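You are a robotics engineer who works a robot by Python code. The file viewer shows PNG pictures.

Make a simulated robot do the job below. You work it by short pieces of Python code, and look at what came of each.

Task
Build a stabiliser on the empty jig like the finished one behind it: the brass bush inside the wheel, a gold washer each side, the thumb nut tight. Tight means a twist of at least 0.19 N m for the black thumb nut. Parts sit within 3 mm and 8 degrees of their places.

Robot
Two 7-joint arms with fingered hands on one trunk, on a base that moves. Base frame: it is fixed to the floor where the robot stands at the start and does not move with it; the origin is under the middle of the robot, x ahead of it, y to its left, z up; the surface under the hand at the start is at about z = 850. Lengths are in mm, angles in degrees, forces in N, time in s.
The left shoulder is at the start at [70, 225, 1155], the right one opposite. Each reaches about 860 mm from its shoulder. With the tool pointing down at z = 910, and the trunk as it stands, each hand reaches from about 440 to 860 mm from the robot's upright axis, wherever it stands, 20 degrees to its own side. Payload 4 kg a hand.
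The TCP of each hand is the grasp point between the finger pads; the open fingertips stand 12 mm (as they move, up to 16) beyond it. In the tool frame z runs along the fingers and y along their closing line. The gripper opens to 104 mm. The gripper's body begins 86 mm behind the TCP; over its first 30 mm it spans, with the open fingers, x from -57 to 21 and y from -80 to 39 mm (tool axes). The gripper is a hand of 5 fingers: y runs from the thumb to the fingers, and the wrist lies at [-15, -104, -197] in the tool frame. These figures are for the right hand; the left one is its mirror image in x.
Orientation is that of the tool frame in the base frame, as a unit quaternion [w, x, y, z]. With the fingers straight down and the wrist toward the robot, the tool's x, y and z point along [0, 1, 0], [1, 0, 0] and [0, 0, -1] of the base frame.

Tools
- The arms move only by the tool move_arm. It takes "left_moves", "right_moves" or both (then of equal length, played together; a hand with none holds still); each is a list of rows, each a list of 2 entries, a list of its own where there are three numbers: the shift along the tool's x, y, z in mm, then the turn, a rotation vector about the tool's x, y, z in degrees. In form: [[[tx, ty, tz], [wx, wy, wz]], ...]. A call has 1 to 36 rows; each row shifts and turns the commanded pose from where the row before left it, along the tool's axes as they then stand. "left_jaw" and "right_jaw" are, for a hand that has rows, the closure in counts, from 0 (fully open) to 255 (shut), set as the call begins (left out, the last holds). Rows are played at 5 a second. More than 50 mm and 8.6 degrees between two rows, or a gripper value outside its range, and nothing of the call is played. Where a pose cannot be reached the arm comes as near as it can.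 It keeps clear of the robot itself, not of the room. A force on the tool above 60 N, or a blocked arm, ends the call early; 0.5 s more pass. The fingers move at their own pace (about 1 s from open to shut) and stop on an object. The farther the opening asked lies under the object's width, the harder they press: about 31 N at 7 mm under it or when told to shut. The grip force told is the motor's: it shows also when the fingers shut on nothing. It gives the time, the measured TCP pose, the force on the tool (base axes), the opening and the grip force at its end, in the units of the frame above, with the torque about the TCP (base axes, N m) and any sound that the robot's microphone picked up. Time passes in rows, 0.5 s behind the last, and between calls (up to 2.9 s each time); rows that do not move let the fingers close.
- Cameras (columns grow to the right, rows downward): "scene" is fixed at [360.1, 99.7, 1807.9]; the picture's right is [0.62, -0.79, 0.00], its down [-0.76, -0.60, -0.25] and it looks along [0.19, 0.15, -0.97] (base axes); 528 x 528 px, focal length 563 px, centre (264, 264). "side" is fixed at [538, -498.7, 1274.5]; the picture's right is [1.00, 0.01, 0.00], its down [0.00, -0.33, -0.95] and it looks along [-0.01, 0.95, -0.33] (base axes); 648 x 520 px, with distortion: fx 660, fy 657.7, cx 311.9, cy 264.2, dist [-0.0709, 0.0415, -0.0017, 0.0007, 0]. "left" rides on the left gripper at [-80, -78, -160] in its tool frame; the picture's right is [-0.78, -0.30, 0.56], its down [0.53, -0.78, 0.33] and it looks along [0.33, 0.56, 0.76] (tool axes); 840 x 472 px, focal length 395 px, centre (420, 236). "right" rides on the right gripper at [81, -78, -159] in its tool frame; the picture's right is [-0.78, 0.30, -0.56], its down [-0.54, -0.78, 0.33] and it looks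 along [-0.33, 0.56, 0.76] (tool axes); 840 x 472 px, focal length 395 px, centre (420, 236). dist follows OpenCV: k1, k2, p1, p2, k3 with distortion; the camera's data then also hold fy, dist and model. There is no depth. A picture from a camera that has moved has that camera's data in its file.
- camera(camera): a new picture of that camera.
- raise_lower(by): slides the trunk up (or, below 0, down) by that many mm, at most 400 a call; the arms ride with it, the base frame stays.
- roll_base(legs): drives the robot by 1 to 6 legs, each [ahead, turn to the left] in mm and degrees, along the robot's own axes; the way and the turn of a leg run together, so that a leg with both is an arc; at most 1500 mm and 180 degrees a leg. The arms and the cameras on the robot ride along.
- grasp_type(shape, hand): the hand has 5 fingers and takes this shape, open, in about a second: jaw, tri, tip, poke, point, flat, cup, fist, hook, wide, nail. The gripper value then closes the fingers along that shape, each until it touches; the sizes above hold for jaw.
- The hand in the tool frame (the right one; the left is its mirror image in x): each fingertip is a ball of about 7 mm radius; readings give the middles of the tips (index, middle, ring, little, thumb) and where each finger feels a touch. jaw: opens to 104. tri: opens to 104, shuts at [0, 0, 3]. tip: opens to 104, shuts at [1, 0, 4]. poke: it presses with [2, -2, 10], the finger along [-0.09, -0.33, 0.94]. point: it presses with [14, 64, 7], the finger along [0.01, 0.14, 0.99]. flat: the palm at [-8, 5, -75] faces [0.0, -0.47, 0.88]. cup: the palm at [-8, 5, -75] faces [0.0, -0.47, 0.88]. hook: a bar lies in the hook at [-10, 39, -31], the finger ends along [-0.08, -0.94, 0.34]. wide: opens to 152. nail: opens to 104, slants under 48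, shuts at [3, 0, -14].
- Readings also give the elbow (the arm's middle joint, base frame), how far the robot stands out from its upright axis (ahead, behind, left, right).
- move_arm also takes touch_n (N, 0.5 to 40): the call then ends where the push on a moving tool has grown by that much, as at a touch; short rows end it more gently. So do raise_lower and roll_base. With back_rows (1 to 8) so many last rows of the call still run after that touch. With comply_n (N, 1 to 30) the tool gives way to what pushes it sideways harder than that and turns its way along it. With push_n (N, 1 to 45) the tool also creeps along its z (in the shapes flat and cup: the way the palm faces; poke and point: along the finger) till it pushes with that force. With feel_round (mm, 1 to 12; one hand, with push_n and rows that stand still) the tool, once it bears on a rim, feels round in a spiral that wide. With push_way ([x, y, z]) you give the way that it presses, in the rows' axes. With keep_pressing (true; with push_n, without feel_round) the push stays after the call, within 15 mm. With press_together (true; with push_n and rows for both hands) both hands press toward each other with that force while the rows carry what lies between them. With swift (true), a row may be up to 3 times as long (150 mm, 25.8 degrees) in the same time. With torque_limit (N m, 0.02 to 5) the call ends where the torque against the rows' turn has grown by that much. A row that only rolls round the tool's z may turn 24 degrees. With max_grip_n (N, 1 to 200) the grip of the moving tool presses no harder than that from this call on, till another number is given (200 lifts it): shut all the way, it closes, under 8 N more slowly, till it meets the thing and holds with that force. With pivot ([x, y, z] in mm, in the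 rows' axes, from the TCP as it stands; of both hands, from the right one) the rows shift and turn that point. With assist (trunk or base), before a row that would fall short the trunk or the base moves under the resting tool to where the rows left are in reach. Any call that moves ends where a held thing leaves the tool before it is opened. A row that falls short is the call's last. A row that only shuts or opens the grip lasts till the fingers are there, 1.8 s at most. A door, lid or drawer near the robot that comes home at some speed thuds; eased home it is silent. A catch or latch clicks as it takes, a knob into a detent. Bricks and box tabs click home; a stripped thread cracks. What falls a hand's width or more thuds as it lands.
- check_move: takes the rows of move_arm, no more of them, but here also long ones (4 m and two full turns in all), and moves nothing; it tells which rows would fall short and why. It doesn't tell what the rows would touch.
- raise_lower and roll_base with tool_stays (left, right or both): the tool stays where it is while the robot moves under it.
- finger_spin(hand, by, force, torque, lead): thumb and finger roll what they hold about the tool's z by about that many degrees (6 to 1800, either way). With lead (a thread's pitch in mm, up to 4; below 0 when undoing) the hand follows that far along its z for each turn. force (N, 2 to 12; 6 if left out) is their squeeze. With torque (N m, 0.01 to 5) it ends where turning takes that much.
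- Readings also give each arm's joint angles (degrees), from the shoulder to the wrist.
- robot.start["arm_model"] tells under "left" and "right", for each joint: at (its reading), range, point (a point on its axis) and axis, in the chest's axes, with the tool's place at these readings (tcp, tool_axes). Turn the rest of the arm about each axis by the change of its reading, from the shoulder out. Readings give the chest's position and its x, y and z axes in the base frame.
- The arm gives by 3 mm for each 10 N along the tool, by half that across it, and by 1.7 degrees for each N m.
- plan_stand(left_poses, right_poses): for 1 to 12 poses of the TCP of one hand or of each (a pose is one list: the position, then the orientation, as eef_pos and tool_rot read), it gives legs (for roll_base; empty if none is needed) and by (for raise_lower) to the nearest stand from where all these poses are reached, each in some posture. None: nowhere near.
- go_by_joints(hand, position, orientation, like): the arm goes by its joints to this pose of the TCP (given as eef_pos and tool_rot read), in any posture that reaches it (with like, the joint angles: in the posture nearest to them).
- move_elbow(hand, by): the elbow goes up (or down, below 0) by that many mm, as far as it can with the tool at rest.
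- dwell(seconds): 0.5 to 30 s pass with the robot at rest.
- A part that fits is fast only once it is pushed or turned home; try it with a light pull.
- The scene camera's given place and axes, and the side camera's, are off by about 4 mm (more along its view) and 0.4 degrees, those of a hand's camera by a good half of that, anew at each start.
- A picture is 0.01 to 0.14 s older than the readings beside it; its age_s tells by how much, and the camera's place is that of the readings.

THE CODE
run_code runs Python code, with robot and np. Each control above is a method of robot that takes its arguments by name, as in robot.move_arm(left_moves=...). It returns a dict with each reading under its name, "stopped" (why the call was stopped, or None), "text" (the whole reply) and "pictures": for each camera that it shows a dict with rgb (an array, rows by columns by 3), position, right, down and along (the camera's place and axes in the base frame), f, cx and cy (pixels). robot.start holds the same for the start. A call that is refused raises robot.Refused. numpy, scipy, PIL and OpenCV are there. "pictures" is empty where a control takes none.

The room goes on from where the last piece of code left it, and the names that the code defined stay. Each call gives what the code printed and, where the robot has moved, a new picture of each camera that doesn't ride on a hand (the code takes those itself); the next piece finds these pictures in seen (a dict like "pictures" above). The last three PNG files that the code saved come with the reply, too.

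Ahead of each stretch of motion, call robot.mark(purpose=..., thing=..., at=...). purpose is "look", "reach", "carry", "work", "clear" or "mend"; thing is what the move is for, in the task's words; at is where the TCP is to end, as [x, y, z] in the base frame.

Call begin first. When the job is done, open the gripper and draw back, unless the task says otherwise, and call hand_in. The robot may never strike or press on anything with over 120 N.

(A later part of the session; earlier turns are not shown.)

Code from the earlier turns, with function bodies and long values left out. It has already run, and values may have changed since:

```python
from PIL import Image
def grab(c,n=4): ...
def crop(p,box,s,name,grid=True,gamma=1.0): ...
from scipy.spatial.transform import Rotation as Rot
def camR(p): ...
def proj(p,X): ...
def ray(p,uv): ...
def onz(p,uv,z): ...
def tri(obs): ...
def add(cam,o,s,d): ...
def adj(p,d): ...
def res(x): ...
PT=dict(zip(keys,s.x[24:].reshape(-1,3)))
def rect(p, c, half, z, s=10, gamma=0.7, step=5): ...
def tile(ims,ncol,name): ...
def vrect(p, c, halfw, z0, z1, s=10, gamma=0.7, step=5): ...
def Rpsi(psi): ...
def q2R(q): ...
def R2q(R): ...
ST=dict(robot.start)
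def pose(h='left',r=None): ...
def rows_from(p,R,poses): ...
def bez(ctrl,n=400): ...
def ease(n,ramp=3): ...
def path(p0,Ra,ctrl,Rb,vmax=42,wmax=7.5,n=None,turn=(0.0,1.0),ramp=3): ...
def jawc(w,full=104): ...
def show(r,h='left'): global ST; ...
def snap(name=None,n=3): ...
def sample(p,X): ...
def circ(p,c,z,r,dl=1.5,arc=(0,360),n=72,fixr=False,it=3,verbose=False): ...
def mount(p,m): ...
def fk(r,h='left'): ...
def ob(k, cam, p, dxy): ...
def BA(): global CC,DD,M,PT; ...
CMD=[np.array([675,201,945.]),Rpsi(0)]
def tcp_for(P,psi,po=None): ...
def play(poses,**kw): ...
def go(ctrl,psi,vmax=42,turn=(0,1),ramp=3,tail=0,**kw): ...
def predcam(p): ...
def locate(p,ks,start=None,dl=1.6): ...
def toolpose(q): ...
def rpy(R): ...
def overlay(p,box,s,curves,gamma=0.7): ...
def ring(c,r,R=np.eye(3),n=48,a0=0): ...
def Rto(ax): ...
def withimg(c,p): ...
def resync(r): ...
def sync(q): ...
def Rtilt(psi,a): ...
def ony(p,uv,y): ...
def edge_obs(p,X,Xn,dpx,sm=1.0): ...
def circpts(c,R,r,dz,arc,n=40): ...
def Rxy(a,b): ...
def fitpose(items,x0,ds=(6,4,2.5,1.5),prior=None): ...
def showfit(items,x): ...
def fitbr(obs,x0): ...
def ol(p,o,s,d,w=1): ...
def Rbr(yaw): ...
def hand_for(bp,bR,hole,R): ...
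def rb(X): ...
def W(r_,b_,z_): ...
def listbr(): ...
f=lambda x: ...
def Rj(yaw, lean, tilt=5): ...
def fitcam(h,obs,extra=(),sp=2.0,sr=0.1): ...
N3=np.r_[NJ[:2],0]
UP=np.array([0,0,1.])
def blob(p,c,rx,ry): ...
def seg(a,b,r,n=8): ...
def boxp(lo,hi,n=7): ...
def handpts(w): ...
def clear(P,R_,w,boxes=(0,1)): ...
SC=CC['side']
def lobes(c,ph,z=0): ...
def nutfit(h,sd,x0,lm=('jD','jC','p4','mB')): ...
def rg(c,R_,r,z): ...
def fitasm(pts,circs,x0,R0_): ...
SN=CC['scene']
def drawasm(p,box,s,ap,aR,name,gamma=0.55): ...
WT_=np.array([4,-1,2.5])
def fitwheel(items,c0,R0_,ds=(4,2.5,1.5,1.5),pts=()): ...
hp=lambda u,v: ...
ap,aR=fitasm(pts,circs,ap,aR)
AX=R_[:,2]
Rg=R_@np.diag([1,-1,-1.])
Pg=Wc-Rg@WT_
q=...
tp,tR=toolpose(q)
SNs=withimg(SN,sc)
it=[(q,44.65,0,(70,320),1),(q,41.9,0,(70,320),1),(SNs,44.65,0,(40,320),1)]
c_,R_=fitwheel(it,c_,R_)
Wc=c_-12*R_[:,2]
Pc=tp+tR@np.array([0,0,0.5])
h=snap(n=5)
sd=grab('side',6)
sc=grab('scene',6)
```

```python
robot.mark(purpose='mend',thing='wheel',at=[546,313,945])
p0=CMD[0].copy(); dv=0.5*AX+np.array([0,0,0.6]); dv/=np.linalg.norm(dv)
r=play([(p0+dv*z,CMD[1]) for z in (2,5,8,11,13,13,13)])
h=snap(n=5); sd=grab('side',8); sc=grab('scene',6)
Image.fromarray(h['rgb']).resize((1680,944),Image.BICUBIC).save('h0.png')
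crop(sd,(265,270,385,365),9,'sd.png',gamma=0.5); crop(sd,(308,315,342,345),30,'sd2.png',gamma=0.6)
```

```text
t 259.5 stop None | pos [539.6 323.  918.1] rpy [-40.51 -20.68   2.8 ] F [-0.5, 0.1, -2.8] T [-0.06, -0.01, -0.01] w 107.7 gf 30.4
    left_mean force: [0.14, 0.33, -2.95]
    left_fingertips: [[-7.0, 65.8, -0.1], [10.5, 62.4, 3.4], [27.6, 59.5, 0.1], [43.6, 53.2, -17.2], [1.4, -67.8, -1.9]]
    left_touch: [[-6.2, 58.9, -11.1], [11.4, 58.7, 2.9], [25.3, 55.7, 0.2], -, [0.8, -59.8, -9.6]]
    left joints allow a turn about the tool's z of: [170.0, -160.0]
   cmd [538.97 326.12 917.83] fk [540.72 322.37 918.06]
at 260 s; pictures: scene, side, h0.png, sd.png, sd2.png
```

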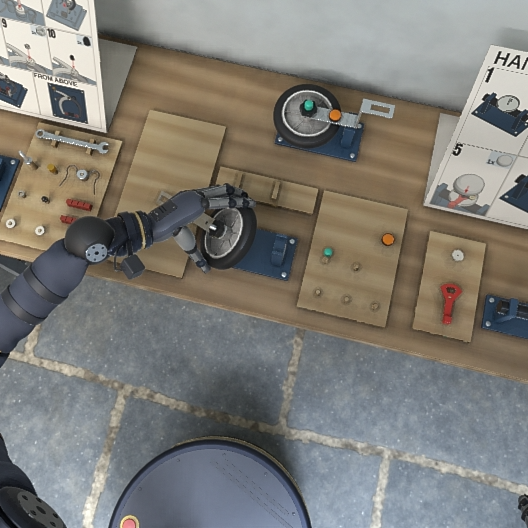

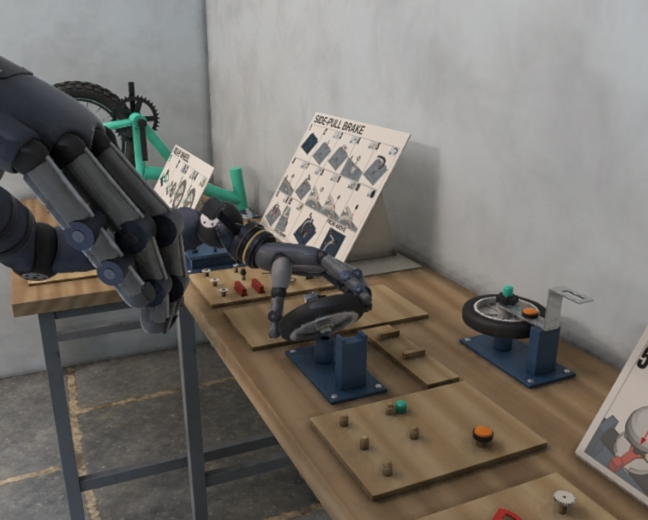

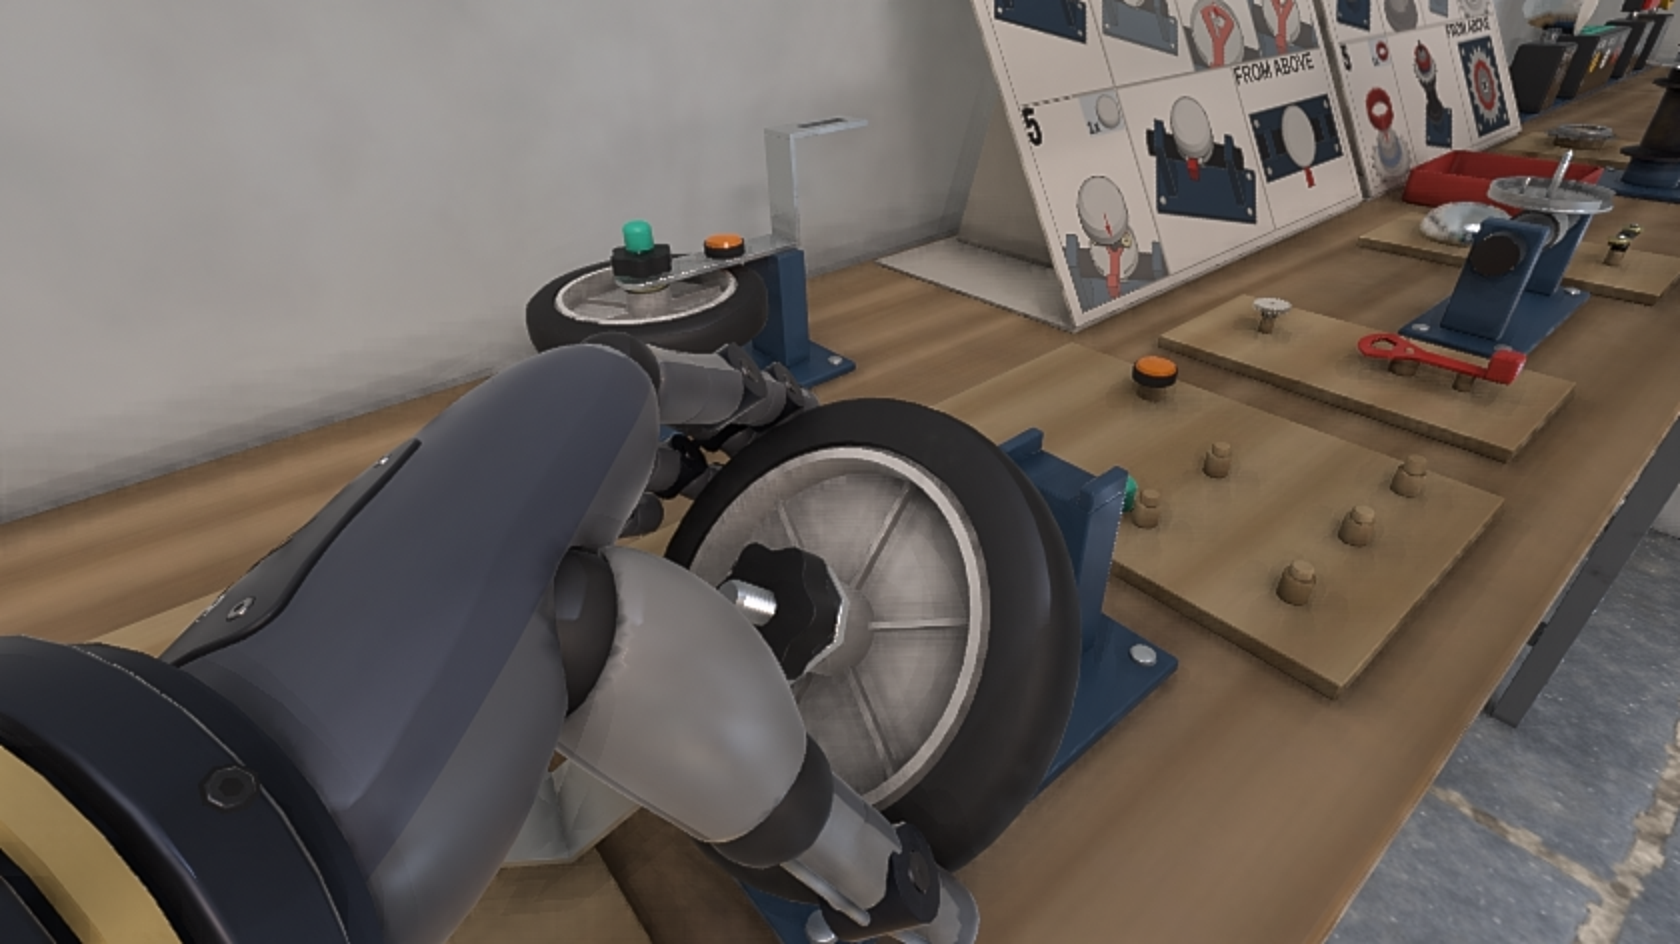

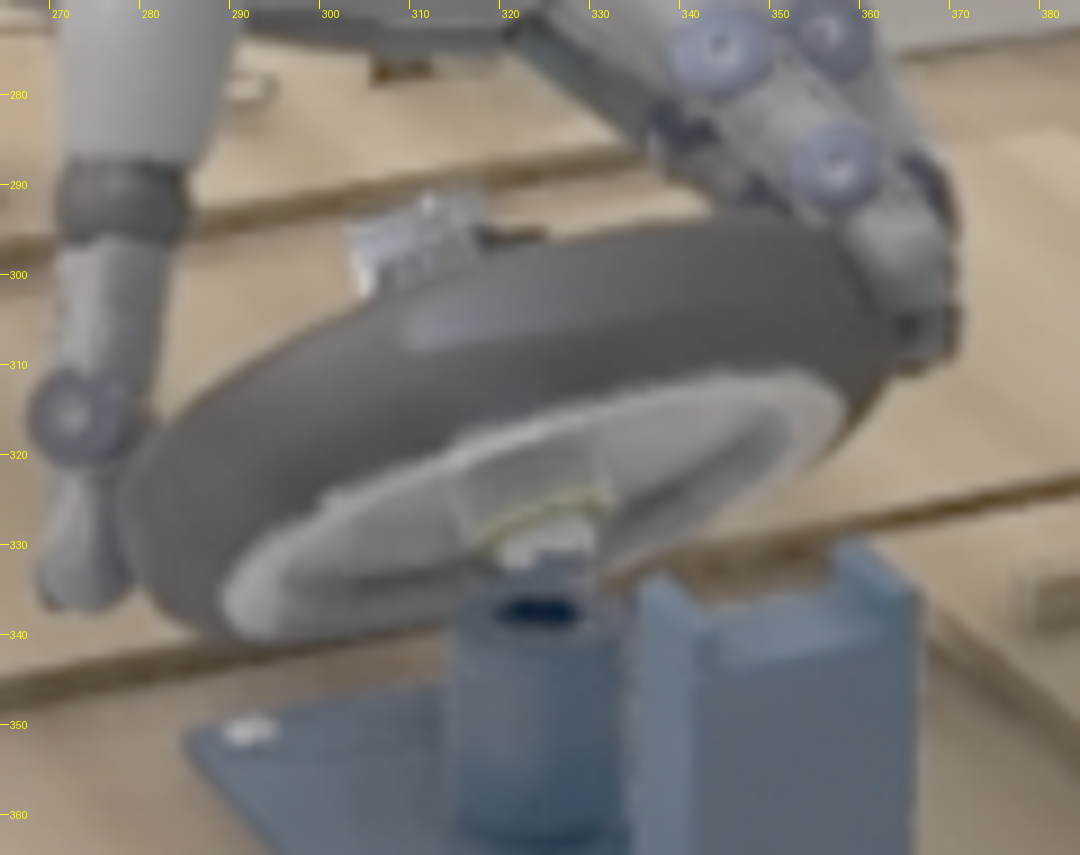

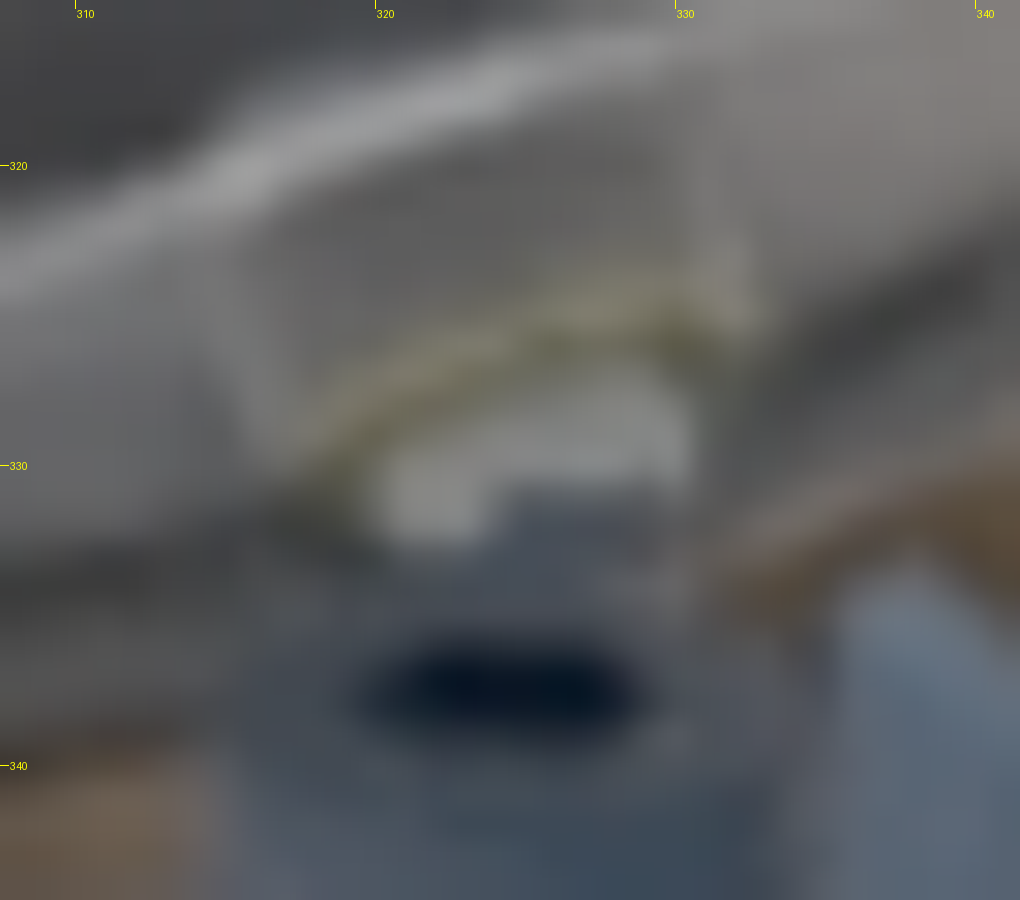

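```python
q=fitcam(h,[(PT['jD'],hp(1143,654)),(PT['mD'],hp(836,359)),(PT['refl'],hp(1155,366)),(PT['p1'],hp(1302,568)),(PT['mrefl'],hp(724,241))],sp=3,sr=0.12)
tp,tR=toolpose(q); print(tp,rpy(tR),CMD[0],rpy(CMD[1]))
SS=withimg(SC,sd); SNs=withimg(SN,sc)
it=[(q,44.65,0,(70,320),1),(q,41.9,0,(70,320),1),(SNs,44.65,0,(40,260),1)]
c_,R_=fitwheel(it,tp+tR@np.array([4,-1.4,-9]),tR@np.diag([1,-1,-1.]))
Wc=c_-12*R_[:,2]; WT_=tR.T@(Wc-tp); WA=tR.T@R_[:,2]; print('wheel in tool',WT_,'axis in tool',np.round(WA,3))
CMD[0],CMD[1]=tp.copy(),tR.copy()
def Rto2(a,b):
    v=np.cross(a,b); s=np.linalg.norm(v); return Rot.from_rotvec(v/s*np.arctan2(s,a@b)).as_matrix()
DW=Rto2(WA,np.array([0,0,-1.]))           # turns the wheel's axis onto the tool's -z
def Rlev(yaw): return Rbr(yaw)@np.diag([1,-1,-1.])@DW
SOCK=np.array([544.8,317.6,886.0])
yaw0=np.degrees(np.arctan2(tR[1,0],tR[0,0])); print('tool x heading',yaw0)
Rmid=Rot.from_euler('ZYX',[84,24,2],degrees=True).as_matrix()@np.diag([1,-1,-1.])@DW
keysR=[tR,Rmid,Rlev(72),Rlev(0),Rlev(-68)]
keysC=[Wc,Wc+[1,-2,22],np.r_[SOCK[:2],948],np.r_[SOCK[:2],950],np.r_[SOCK[:2],946]]
from scipy.spatial.transform import RotationSpline
from scipy.interpolate import CubicSpline
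angs=np.r_[0,np.cumsum([np.degrees(Rot.from_matrix(a.T@b).magnitude()) for a,b in zip(keysR,keysR[1:])])]; print(angs)
rs=RotationSpline(angs,Rot.from_matrix(keysR)); cs=CubicSpline(angs,np.array(keysC),bc_type='natural')
n=34; ss=ease(n,6)*angs[-1]
psL=[(cs(s)-rs(s).as_matrix()@WT_,rs(s).as_matrix()) for s in ss]
for P,R__ in psL[::2]:
    g=R__.T@np.array([0,0,-1.]); low=min((P+R__@np.array(v))[2] for v in [(-7,66,13),(10,62,16),(28,60,13),(1,-68,12)])
    print(np.round(P+R__@WT_),'downhill',np.round(np.degrees(np.arctan2(g[1],g[0]))),'tilt',np.round(np.degrees(np.arccos(g[2]))),'head x',np.round(np.degrees(np.arctan2(R__[1,0],R__[0,0]))),'tips',round(low))
# right hand view pose
rr_=ST; PR0=np.array(rr_['right_eef_pos']); qq_=rr_['right_tool_rot']; RR0=Rot.from_quat([*qq_[1:],qq_[0]]).as_matrix()
cr=np.array([[-0.78,0.30,-0.56],[-0.54,-0.78,0.33],[-0.33,0.56,0.76]]); CT=np.array([81,-78,-159.])
def rview(head,D,rho,off=28,z=888.):
    l=cr[2]*np.cos(np.radians(off))-cr[0]*np.sin(np.radians(off)); l/=np.linalg.norm(l)
    e=-CT-(-CT@l)*l; e/=np.linalg.norm(e)
    d=np.array([np.cos(np.radians(head)),np.sin(np.radians(head)),0]); rt=np.array([d[1],-d[0],0]); ew=rt*np.cos(np.radians(rho))+UP*np.sin(np.radians(rho))
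    R__=np.stack([d,ew,np.cross(d,ew)],1)@np.stack([l,e,np.cross(l,e)],1).T
    C=np.r_[SOCK[:2],z]-D*d; return C-R__@CT,R__
PRv,RRv=rview(30,295,35); print(PRv,RRv,'wrist',PRv+RRv@[-15,-104,-197])
psR=path(PR0,RR0,[PR0+[-10,150,-60],PRv+[-60,-60,20],PRv],RRv,n=n,ramp=6)
rowsL=rows_from(CMD[0],CMD[1],psL); rowsR=rows_from(PR0,RR0,psR)
print(max(np.linalg.norm(x[1]) for x in rowsL),max(np.linalg.norm(x[1]) for x in rowsR),max(np.linalg.norm(x[0]) for x in rowsR))
c=robot.check_move(left_moves=rowsL,right_moves=rowsR); print(c['text'])
```

```text
d [-0.36  3.01  0.51  0.05 -0.03 -0.03] res [-0.  -0.1 -0.3  0.5  0.5 -0.  -0.2  0.1  0.1 -0.6]
[538.31 326.29 917.95] [-40.35 -20.62   2.72] [538.97 326.12 917.83] [-40.3  -20.68   2.62]
centre [537.36 334.15 919.39] axis [-0.31  0.62  0.72] tilt 43.660941394846226 med 0.09067847735198863
wheel in tool [5.27 0.06 5.7 ] axis in tool [-0.02 -0.01 -1.  ]
tool x heading 76.06383182052595
[  0.    28.16  54.84 126.84 194.84]
[541. 327. 911.] downhill -30.0 tilt 44.0 head x 76.0 tips 886
[541. 327. 915.] downhill -25.0 tilt 40.0 head x 79.0 tips 894
[541. 326. 923.] downhill -13.0 tilt 33.0 head x 82.0 tips 911
[542. 325. 933.] downhill 5.0 tilt 25.0 head x 84.0 tips 914
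[543. 321. 942.] downhill 14.0 tilt 13.0 head x 79.0 tips 926
[545. 317. 948.] downhill 35.0 tilt 0.0 head x 71.0 tips 938
[546. 315. 952.] downhill -176.0 tilt 7.0 head x 60.0 tips 943
[546. 315. 954.] downhill 177.0 tilt 8.0 head x 47.0 tips 944
[546. 315. 953.] downhill 167.0 tilt 6.0 head x 33.0 tips 942
[545. 316. 952.] downhill 149.0 tilt 3.0 head x 17.0 tips 940
[545. 317. 950.] downhill 33.0 tilt 1.0 head x 2.0 tips 939
[545. 318. 949.] downhill -6.0 tilt 3.0 head x -13.0 tips 939
[544. 318. 948.] downhill -13.0 tilt 3.0 head x -27.0 tips 938
[545. 318. 947.] downhill -11.0 tilt 2.0 head x -40.0 tips 937
[545. 318. 946.] downhill 4.0 tilt 2.0 head x -53.0 tips 936
[545. 318. 946.] downhill 17.0 tilt 1.0 head x -63.0 tips 935
[545. 318. 946.] downhill 20.0 tilt 1.0 head x -67.0 tips 935
[475.43 187.3  942.72] [[-0.39  0.12  0.91]
 [ 0.82  0.5   0.28]
 [-0.42  0.86 -0.29]] wrist [288.64  67.69 917.13]
7.947904029619231 2.9548251268305843 15.808874665282433
right hand would fall short: row 9, 10, 11, 12, 13, 14, 15, 16, 18, 30, 31, 32, 33 (row 9: joint 4 at its end (1 is at the shoulder); short by 8.0 mm and 2.0 degrees; another posture of the arm reaches the last pose; with assist the robot looks for a place from which the rows are in reach)
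left fingertips at the last pose, as now bent (base frame): [[482.0, 301.0, 952.0], [491.0, 285.0, 948.0], [500.0, 271.0, 951.0], [512.0, 259.0, 968.0], [608.0, 344.0, 955.0]]
right fingertips at the last pose, as now bent (base frame): [[482.0, 222.0, 991.0], [490.0, 209.0, 998.0], [492.0, 194.0, 1007.0], [481.0, 175.0, 1017.0], [469.0, 159.0, 893.0]]
at 260 s; pictures: scene, side
```

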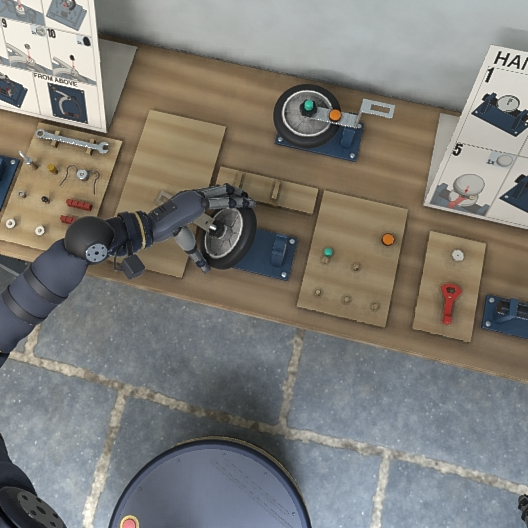

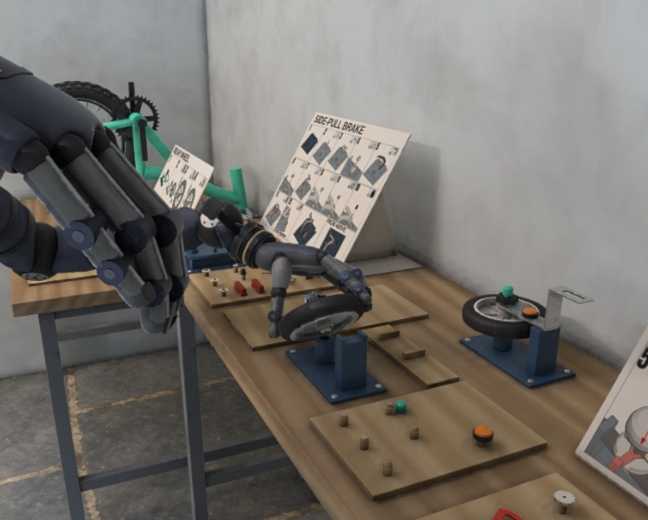

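```python
def sm(x): x=np.clip(x,0,1); return x*x*(3-2*x)
e0=Rot.from_matrix(tR@DW.T@np.diag([1,-1,-1.])).as_euler('ZYX',degrees=True); print(e0)
n=34; psL=[]
uu=ease(n,5)
for u in uu:
    roll=e0[2]*(1-np.clip(u/0.2,0,1)); pitch=e0[1]*(1-sm(u/0.40))
    yw=e0[0]+(-68-e0[0])*np.clip((u-0.27)/0.73,0,1)**1.12
    cz=sm(u/0.34); c__=Wc+(np.r_[SOCK[:2],948]-Wc)*np.array([cz,cz,1-(1-np.clip(u/0.34,0,1))**1.6])
    R__=Rot.from_euler('ZYX',[yw,pitch,roll],degrees=True).as_matrix()@np.diag([1,-1,-1.])@DW
    psL.append((c__-R__@WT_,R__))
for P,R__ in psL[::2]:
    g=R__.T@np.array([0,0,-1.]); low=min((P+R__@np.array(v))[2] for v in [(-7,66,13),(10,62,16),(28,60,13),(1,-68,12)])
    print(np.round(P+R__@WT_),'downhill',np.round(np.degrees(np.arctan2(g[1],g[0]))),'tilt',np.round(np.degrees(np.arccos(g[2]))),'head x',np.round(np.degrees(np.arctan2(R__[1,0],R__[0,0]))),'tips',round(low))
rowsL=rows_from(CMD[0],CMD[1],psL); print(max(np.linalg.norm(x[1]) for x in rowsL))
WR=np.array([-15,-104,-197.])
def rpath(PRv,RRv,n):
    w0,w1=PR0+RR0@WR,PRv+RRv@WR
    pw=path(w0,RR0,[w0+[70,40,-110],w1+[30,-110,110],w1],RRv,n=n,ramp=6)
    return [(w-R__@WR,R__) for w,R__ in pw]
for hd_,D,rho in ((30,295,35),(38,295,35),(38,295,20),(45,300,35)):
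    PRv,RRv=rview(hd_,D,rho); psR=rpath(PRv,RRv,n); rowsR=rows_from(PR0,RR0,psR)
    c=robot.check_move(left_moves=rowsL,right_moves=rowsR); print(hd_,D,rho,np.round(PRv),c['text'].split('\n')[0], np.round(max(P[0] for P,_ in psR)))
```

```text
[ 76.75  36.19 -26.33]
[541. 327. 911.] downhill -30.0 tilt 44.0 head x 76.0 tips 886
[541. 327. 916.] downhill -27.0 tilt 42.0 head x 76.0 tips 894
[542. 325. 925.] downhill -21.0 tilt 35.0 head x 76.0 tips 908
[543. 323. 934.] downhill -11.0 tilt 26.0 head x 77.0 tips 923
[544. 320. 942.] downhill 2.0 tilt 16.0 head x 77.0 tips 928
[545. 318. 947.] downhill 4.0 tilt 7.0 head x 74.0 tips 935
[545. 318. 948.] downhill 12.0 tilt 2.0 head x 62.0 tips 937
[545. 318. 948.] downhill 20.0 tilt 1.0 head x 50.0 tips 937
[545. 318. 948.] downhill 20.0 tilt 1.0 head x 37.0 tips 937
[545. 318. 948.] downhill 20.0 tilt 1.0 head x 24.0 tips 937
[545. 318. 948.] downhill 20.0 tilt 1.0 head x 10.0 tips 937
[545. 318. 948.] downhill 20.0 tilt 1.0 head x -4.0 tips 937
[545. 318. 948.] downhill 20.0 tilt 1.0 head x -19.0 tips 937
[545. 318. 948.] downhill 20.0 tilt 1.0 head x -33.0 tips 937
[545. 318. 948.] downhill 20.0 tilt 1.0 head x -48.0 tips 937
[545. 318. 948.] downhill 20.0 tilt 1.0 head x -61.0 tips 937
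[545. 318. 948.] downhill 20.0 tilt 1.0 head x -67.0 tips 937
7.463169939875885
30 295 35 [475. 187. 943.] right hand would fall short: row 20, 23, 24, 25, 26, 27, 28, 29, 30, 31, 32, 33 (row 20: joint 3, 5 at its end (1 is at the shoulder); short by 15.0 mm and 3.0 degrees; another posture of the arm reaches the last pose; with assist the robot looks for a place from which the rows are in reach) 523.0
38 295 35 [494. 179. 943.] right hand would fall short: row 17, 18, 19, 20, 21, 22, 23, 24, 25, 26, 27, 28, 29, 30, 31, 32 (row 17: joint 5 at its end (1 is at the shoulder); short by 8.0 mm and 2.0 degrees; another posture of the arm reaches the last pose; with assist the robot looks for a place from which the rows are in reach) 541.0
38 295 20 [501. 170. 921.] right hand would fall short: row 17, 18, 19, 20, 21, 22, 23, 24, 25, 26, 27, 28, 29, 30, 31, 32 (row 17: joint 5 at its end (1 is at the shoulder); short by 14.0 mm and 3.0 degrees; another posture of the arm reaches the last pose; with assist the robot looks for a place from which the rows are in reach) 541.0
45 300 35 [508. 170. 943.] right hand would fall short: row 17, 18, 19, 20, 21, 22, 23, 24, 25, 26, 27, 28, 29, 30, 31, 32, 33 (row 17: joint 5 at its end (1 is at the shoulder); short by 11.0 mm and 2.0 degrees; another posture of the arm reaches the last pose; with assist the robot looks for a place from which the rows are in reach) 556.0
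at 260 s; pictures: scene, side
```

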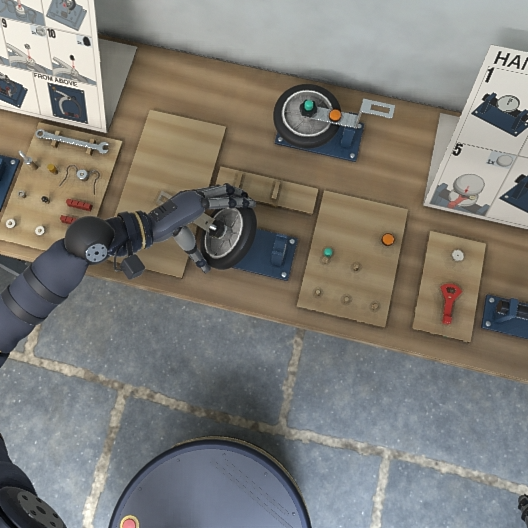

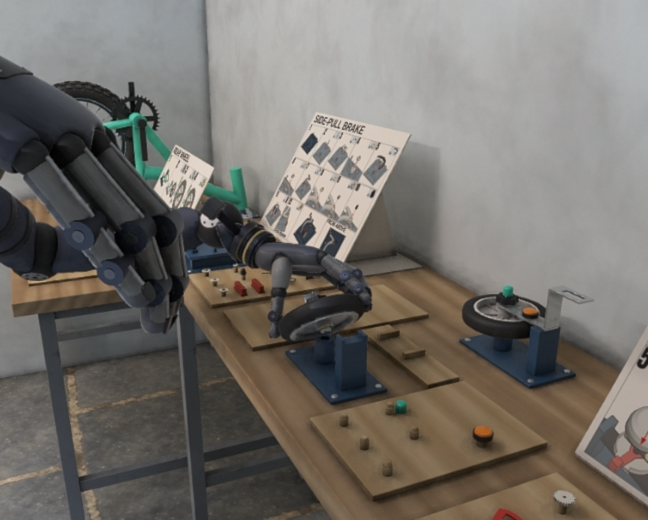

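```python
Fe=[onz(SN,np.array(u),847.5) for u in ((100,268.5),(300,314),(500,359))]; print([np.round(rb(x),1) for x in Fe])
def rhand(P,R__):
    X=np.array([a for a,_ in boxp((-58,-52,-129),(24,45,-20))+boxp((-50,-18,-20),(15,18,12))+seg((-15,-50,-125),(-15,-104,-197),42)+[(np.array([86,-88,-174.]),30)]]); return P+X@R__.T
for hd_ in (5,15,25,35):
  for rho in (10,-5,-25,-50):
    PRv,RRv=rview(hd_,300,rho); 
    w0,w1=PR0+RR0@WR,PRv+RRv@WR
    pw=path(w0,RR0,[w0+[40,-10,-150],w1+[-10,-130,60],w1],RRv,n=n,ramp=6); psR=[(w-R__@WR,R__) for w,R__ in pw]
    c=robot.check_move(left_moves=rowsL,right_moves=rows_from(PR0,RR0,psR)); X=rhand(PRv,RRv); Y=np.array([rb(x) for x in X])
    cl=np.hypot(np.maximum(Fe[1]@N3-Y[:,1],0),np.maximum(Y[:,2]-848,0)).min()
    print(hd_,rho,np.round(PRv),'bench',round(cl),'jig R',round(np.linalg.norm(X[:,:2]-SOCK[:2],axis=1).min()),c['text'].split('\n')[0][:170])
```

```text
[array([-283.9,  531.4,  847.5]), array([ 76.7, 536.9, 847.5]), array([421.8, 543.1, 847.5])]
5 10 [423. 213. 905.] bench 64 jig R 137 right hand would fall short: row 23, 24, 25, 26, 27, 28, 29, 30, 31, 32, 33 (row 23: the arm would meet the robot's body; short by 7.0 mm and 1.0 degrees; no clear postur
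5 -5 [423. 212. 880.] bench 54 jig R 140 right hand would fall short: row 23, 24, 25, 26, 27, 28, 29, 30, 31, 32, 33 (row 23: the arm would meet the robot's body; short by 8.0 mm and 1.0 degrees; no clear postur
5 -25 [423. 220. 848.] bench 45 jig R 138 right hand would fall short: row 23, 24, 25, 26, 27, 28, 29, 30, 31, 32, 33 (row 23: the arm would meet the robot's body; short by 7.0 mm and 1.0 degrees; no clear postur
5 -50 [420. 245. 815.] bench 36 jig R 128 right hand would fall short: row 24, 25, 26, 27, 28, 29, 30, 31, 32, 33 (row 24: the arm would meet the robot's body; short by 17.0 mm and 3.0 degrees; no clear posture r
15 10 [443. 193. 905.] bench 57 jig R 137 right hand would fall short: row 25, 26, 27, 28, 29, 30, 31, 32, 33 (row 25: the arm would meet the robot's body; short by 4.0 mm and 0.0 degrees; another posture of the 
15 -5 [444. 192. 880.] bench 47 jig R 140 right hand would fall short: row 25, 26, 27, 28, 29, 30, 31, 32, 33 (row 25: the arm would meet the robot's body; short by 3.0 mm and 0.0 degrees; the last pose is in rea
15 -25 [441. 200. 848.] bench 37 jig R 138 right hand would fall short: row 26, 27, 28, 29, 30, 31, 32, 33 (row 26: the arm would meet the robot's body; short by 15.0 mm and 2.0 degrees; the last pose is in reach 
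15 -50 [435. 225. 815.] bench 30 jig R 128 right hand would fall short: row 26, 27, 28, 29, 30, 31, 32, 33 (row 26: the arm would meet the robot's body; short by 17.0 mm and 3.0 degrees; no clear posture reaches t
25 10 [466. 177. 905.] bench 49 jig R 137 right hand would fall short: row 17, 19, 26, 27, 28, 29, 30, 31, 32, 33 (row 17: joint 3, 5 at its end (1 is at the shoulder); short by 8.0 mm and 2.0 degrees; another po
25 -5 [467. 176. 880.] bench 34 jig R 140 right hand would fall short: row 17, 19, 25, 27, 28, 29, 30, 31, 32, 33 (row 17: joint 3, 5 at its end (1 is at the shoulder); short by 8.0 mm and 2.0 degrees; another po
25 -25 [463. 184. 848.] bench 23 jig R 138 right hand would fall short: row 18, 23, 27, 29, 30, 31, 32, 33 (row 18: joint 3, 5 at its end (1 is at the shoulder); short by 17.0 mm and 3.0 degrees; another posture o
25 -50 [453. 207. 815.] bench 20 jig R 128 right hand would fall short: row 24, 26, 27, 28, 29, 30, 31, 32, 33 (row 24: joint 3, 5 at its end (1 is at the shoulder); short by 8.0 mm and 2.0 degrees; the last pose 
35 10 [492. 166. 905.] bench 37 jig R 137 right hand would fall short: row 16, 17, 18, 19, 20, 21, 22, 23, 24, 25, 26, 27, 28, 29, 30, 31, 32 (row 16: joint 5 at its end (1 is at the shoulder); short by 15.0 mm a
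35 -5 [493. 165. 880.] bench 10 jig R 140 right hand would fall short: row 16, 17, 18, 19, 20, 21, 22, 23, 24, 25, 26, 27, 28, 29, 30, 31, 32 (row 16: joint 5 at its end (1 is at the shoulder); short by 17.0 mm a
35 -25 [488. 172. 848.] bench 0 jig R 138 right hand would fall short: row 15, 16, 17, 18, 19, 20, 21, 22, 23, 24, 25, 26, 27, 28, 29, 30, 31, 32 (row 15: joint 5 at its end (1 is at the shoulder); short by 4.0 m
35 -50 [473. 193. 815.] bench 6 jig R 128 right hand would fall short: row 16, 17, 18, 19, 20, 21, 22, 23, 24, 25, 26, 27, 28, 29, 30, 33 (row 16: joint 5 at its end (1 is at the shoulder); short by 18.0 mm and 3
at 260 s; pictures: scene, side
```

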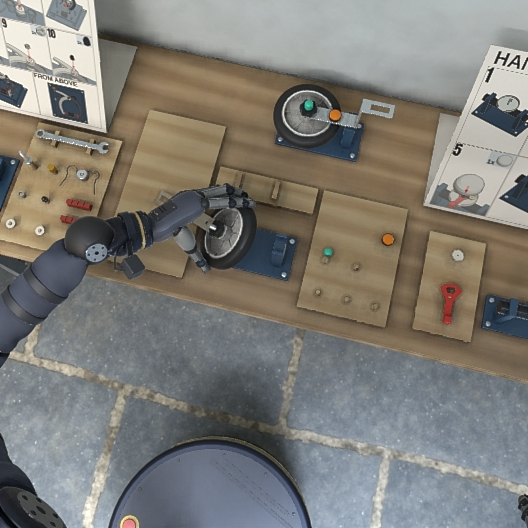

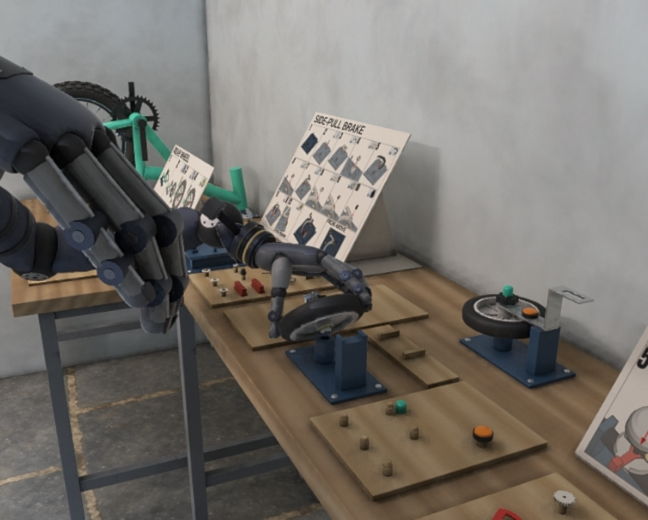

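```python
def rview2(head,D,rho,px,z=888.):
    l=cr[2]+cr[0]*(px[0]-420)/395+cr[1]*(px[1]-236)/395; l/=np.linalg.norm(l)
    e=-CT-(-CT@l)*l; e/=np.linalg.norm(e)
    d=np.array([np.cos(np.radians(head)),np.sin(np.radians(head)),0]); rt=np.array([d[1],-d[0],0]); ew=rt*np.cos(np.radians(rho))+UP*np.sin(np.radians(rho))
    R__=np.stack([d,ew,np.cross(d,ew)],1)@np.stack([l,e,np.cross(l,e)],1).T
    C=np.r_[SOCK[:2],z]-D*d; return C-R__@CT,R__
FE=535.
for px in ((700,80),(560,70)):
 for hd_ in (15,25,35):
  for rho in (-70,-90,-110):
    for D in range(220,400,10):
        PRv,RRv=rview2(hd_,D,rho,px); X=rhand(PRv,RRv); Y=np.array([rb(x) for x in X])
        cl=np.hypot(np.maximum(FE-Y[:,1],0),np.maximum(Y[:,2]-848,0)).min()
        if cl>35: break
    w0,w1=PR0+RR0@WR,PRv+RRv@WR
    pw=path(w0,RR0,[w0+[50,0,-150],w1+[-10,-130,60],w1],RRv,n=n,ramp=6); psR=[(w-R__@WR,R__) for w,R__ in pw]
    c=robot.check_move(left_moves=rowsL,right_moves=rows_from(PR0,RR0,psR))
    print(px,hd_,rho,'D',D,np.round(PRv),'wrist',np.round(w1),'rot',round(np.degrees(Rot.from_matrix(RR0.T@RRv).magnitude())),c['text'].split('\n')[0][:150])
```

```text
(700, 80) 15 -70 D 320 [379. 224. 757.] wrist [279. 155. 944.] rot 49 every row is in reach
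(700, 80) 15 -90 D 330 [357. 267. 748.] wrist [273. 139. 911.] rot 48 right hand would fall short: row 30, 31, 32, 33 (row 30: the arm would meet the robot's body; short by 15.0 mm and 1.0 degrees; another posture of the
(700, 80) 15 -110 D 340 [335. 311. 757.] wrist [264. 135. 874.] rot 54 right hand would fall short: row 20, 21, 22, 23, 24, 25, 26, 27, 28, 29, 30, 31, 32 (row 20: joint 5 at its end (1 is at the shoulder); short by 6.0 m
(700, 80) 25 -70 D 330 [389. 192. 757.] wrist [302. 107. 944.] rot 59 every row is in reach
(700, 80) 25 -90 D 330 [369. 236. 748.] wrist [308.  95. 911.] rot 58 right hand would fall short: row 26, 27, 28, 29, 31 (row 26: joint 5 at its end (1 is at the shoulder); short by 21.0 mm and 2.0 degrees; another post
(700, 80) 25 -110 D 330 [349. 279. 757.] wrist [309.  93. 874.] rot 62 right hand would fall short: row 23, 24 (row 23: joint 5 at its end (1 is at the shoulder); short by 3.0 mm and 0.0 degrees; another posture of the ar
(700, 80) 35 -70 D 350 [397. 156. 757.] wrist [326.  57. 944.] rot 69 every row is in reach
(700, 80) 35 -90 D 340 [378. 200. 748.] wrist [342.  51. 911.] rot 67 every row is in reach
(700, 80) 35 -110 D 330 [358. 245. 757.] wrist [351.  56. 874.] rot 71 every row is in reach
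(560, 70) 15 -70 D 320 [394. 235. 775.] wrist [257. 136. 921.] rot 41 right hand would fall short: row 33 (row 33: the arm would meet the robot's body; short by 5.0 mm and 0.0 degrees; another posture of the arm reaches 
(560, 70) 15 -90 D 330 [374. 272. 768.] wrist [249. 128. 884.] rot 44 right hand would fall short: row 22, 23, 24, 25, 26, 27, 28, 29, 30, 31, 32, 33 (row 22: the arm would meet the robot's body; short by 12.0 mm and 1.0
(560, 70) 15 -110 D 340 [354. 309. 775.] wrist [237. 133. 848.] rot 54 right hand would fall short: row 18, 19, 20, 21, 22, 23, 24, 25, 26, 27, 28, 29, 30, 31, 32 (row 18: joint 5 at its end (1 is at the shoulder); short 
(560, 70) 25 -70 D 340 [393. 201. 775.] wrist [275.  80. 921.] rot 50 right hand would fall short: row 23, 24, 25, 26, 27, 28, 31, 32 (row 23: joint 5 at its end (1 is at the shoulder); short by 13.0 mm and 1.0 degrees; 
(560, 70) 25 -90 D 340 [376. 239. 768.] wrist [277.  76. 884.] rot 52 right hand would fall short: row 20, 21, 22, 23, 24, 25, 26, 27, 28, 29, 30, 31, 32 (row 20: joint 5 at its end (1 is at the shoulder); short by 14.0 
(560, 70) 25 -110 D 340 [358. 276. 775.] wrist [274.  82. 848.] rot 60 right hand would fall short: row 19, 20, 21, 22, 23, 24, 25, 26, 27, 28, 29, 30, 31, 32 (row 19: joint 5 at its end (1 is at the shoulder); short by 2
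(560, 70) 35 -70 D 350 [407. 171. 775.] wrist [312.  31. 921.] rot 59 right hand would fall short: row 23, 24, 25, 26, 27, 28, 29, 30, 31, 33 (row 23: joint 5 at its end (1 is at the shoulder); short by 17.0 mm and 2.0 d
(560, 70) 35 -90 D 350 [384. 205. 768.] wrist [315.  27. 884.] rot 60 every row is in reach
(560, 70) 35 -110 D 340 [368. 244. 775.] wrist [319.  39. 848.] rot 66 every row is in reach
at 260 s; pictures: scene, side
```

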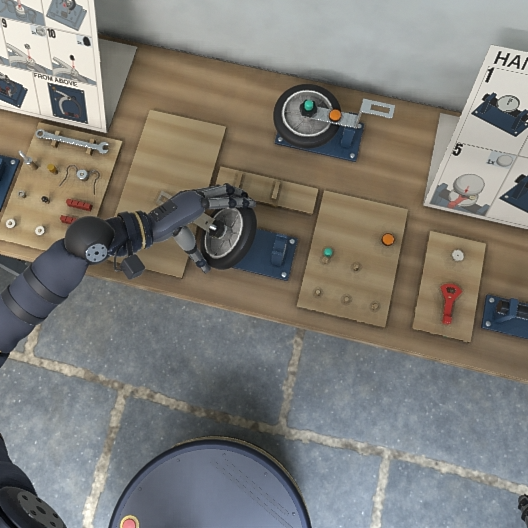

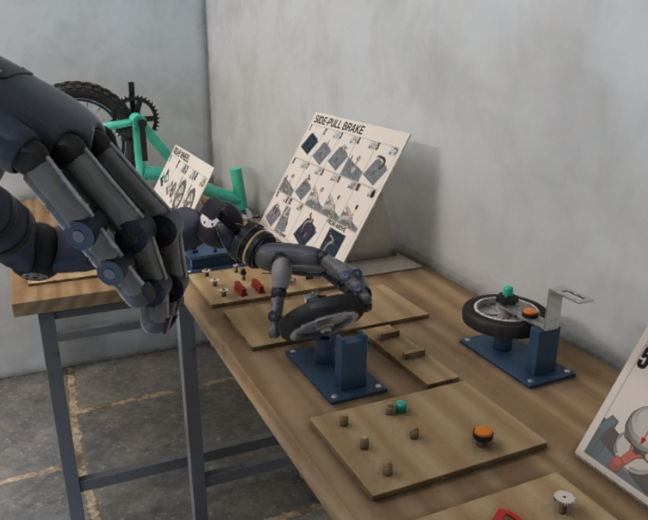

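```python
PRv,RRv=rview2(19,322,-68,(700,80))
w0,w1=PR0+RR0@WR,PRv+RRv@WR
pw=path(w0,RR0,[w0+[45,0,-150],w1+[-15,-130,60],w1],RRv,n=n,ramp=6); psR=[(w-R__@WR,R__) for w,R__ in pw]
cls=[]
for P,R__ in psR:
    Y=np.array([rb(x) for x in rhand(P,R__)]); cls.append(round(np.hypot(np.maximum(FE-Y[:,1],0),np.maximum(Y[:,2]-850,0)).min()))
print(cls,PRv)
rowsR=rows_from(PR0,RR0,psR)
c=robot.check_move(left_moves=rowsL,right_moves=rowsR); print(c['text'].split('\n')[0])
assert min(cls)>28 and 'every row' in c['text']
robot.mark(purpose='mend',thing='wheel',at=[float(v) for v in np.round(psL[-1][0])])
r=show(robot.move_arm(left_moves=rowsL,right_moves=rowsR,right_jaw=jawc(10)))
CMD[0],CMD[1]=psL[-1][0].copy(),psL[-1][1].copy(); CMDR=[PRv.copy(),RRv.copy()]
print(r['left_joint angles'],r['right_joint angles'],r['right_eef_pos'],r['right_force'])
h=snap(n=5); hr=grab('right',6); sd=grab('side',6); sc=grab('scene',4)
Image.fromarray(h['rgb']).resize((1680,944),Image.BICUBIC).save('h0.png'); Image.fromarray(hr['rgb']).resize((1680,944),Image.BICUBIC).save('hr.png')
crop(sd,(255,230,405,375),7,'sd.png',gamma=0.55)
```

```text
[365, 360, 352, 342, 328, 312, 295, 279, 264, 249, 235, 222, 209, 196, 184, 172, 161, 151, 141, 129, 119, 108, 99, 90, 83, 76, 69, 62, 55, 49, 43, 39, 37, 36] [385.78 207.55 758.59]
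every row is in reach
t 266.6 stop None | pos [545.3 317.7 954.1] rpy [  -1.53    0.63 -157.99] F [0.2, -0.5, -2.6] T [0.04, 0.04, -0.03] w 106.3 gf 30.3
    left_fingertips: [[-5.3, 62.9, -0.2], [9.7, 61.1, 4.4], [26.8, 58.3, 1.0], [43.6, 53.2, -17.2], [-0.9, -68.7, -2.1]]
    left_touch: [[-6.1, 57.8, -10.7], [10.3, 58.5, 3.9], [24.4, 55.6, 1.2], -, [-1.1, -62.5, -8.8]]
    left joints allow a turn about the tool's z of: [40.0, -300.0]
    right joints allow a turn about the tool's z of: [30.0, -40.0]
[92.8, 37.1, -97.0, 54.2, 118.1, -115.6, -135.9] [57.1, -6.8, -99.7, 92.6, -163.7, 73.1, -125.8] [386.0, 208.2, 760.3] [-0.4, -1.3, 0.2]
at 267 s; pictures: scene, side, h0.png, hr.png, sd.png
```

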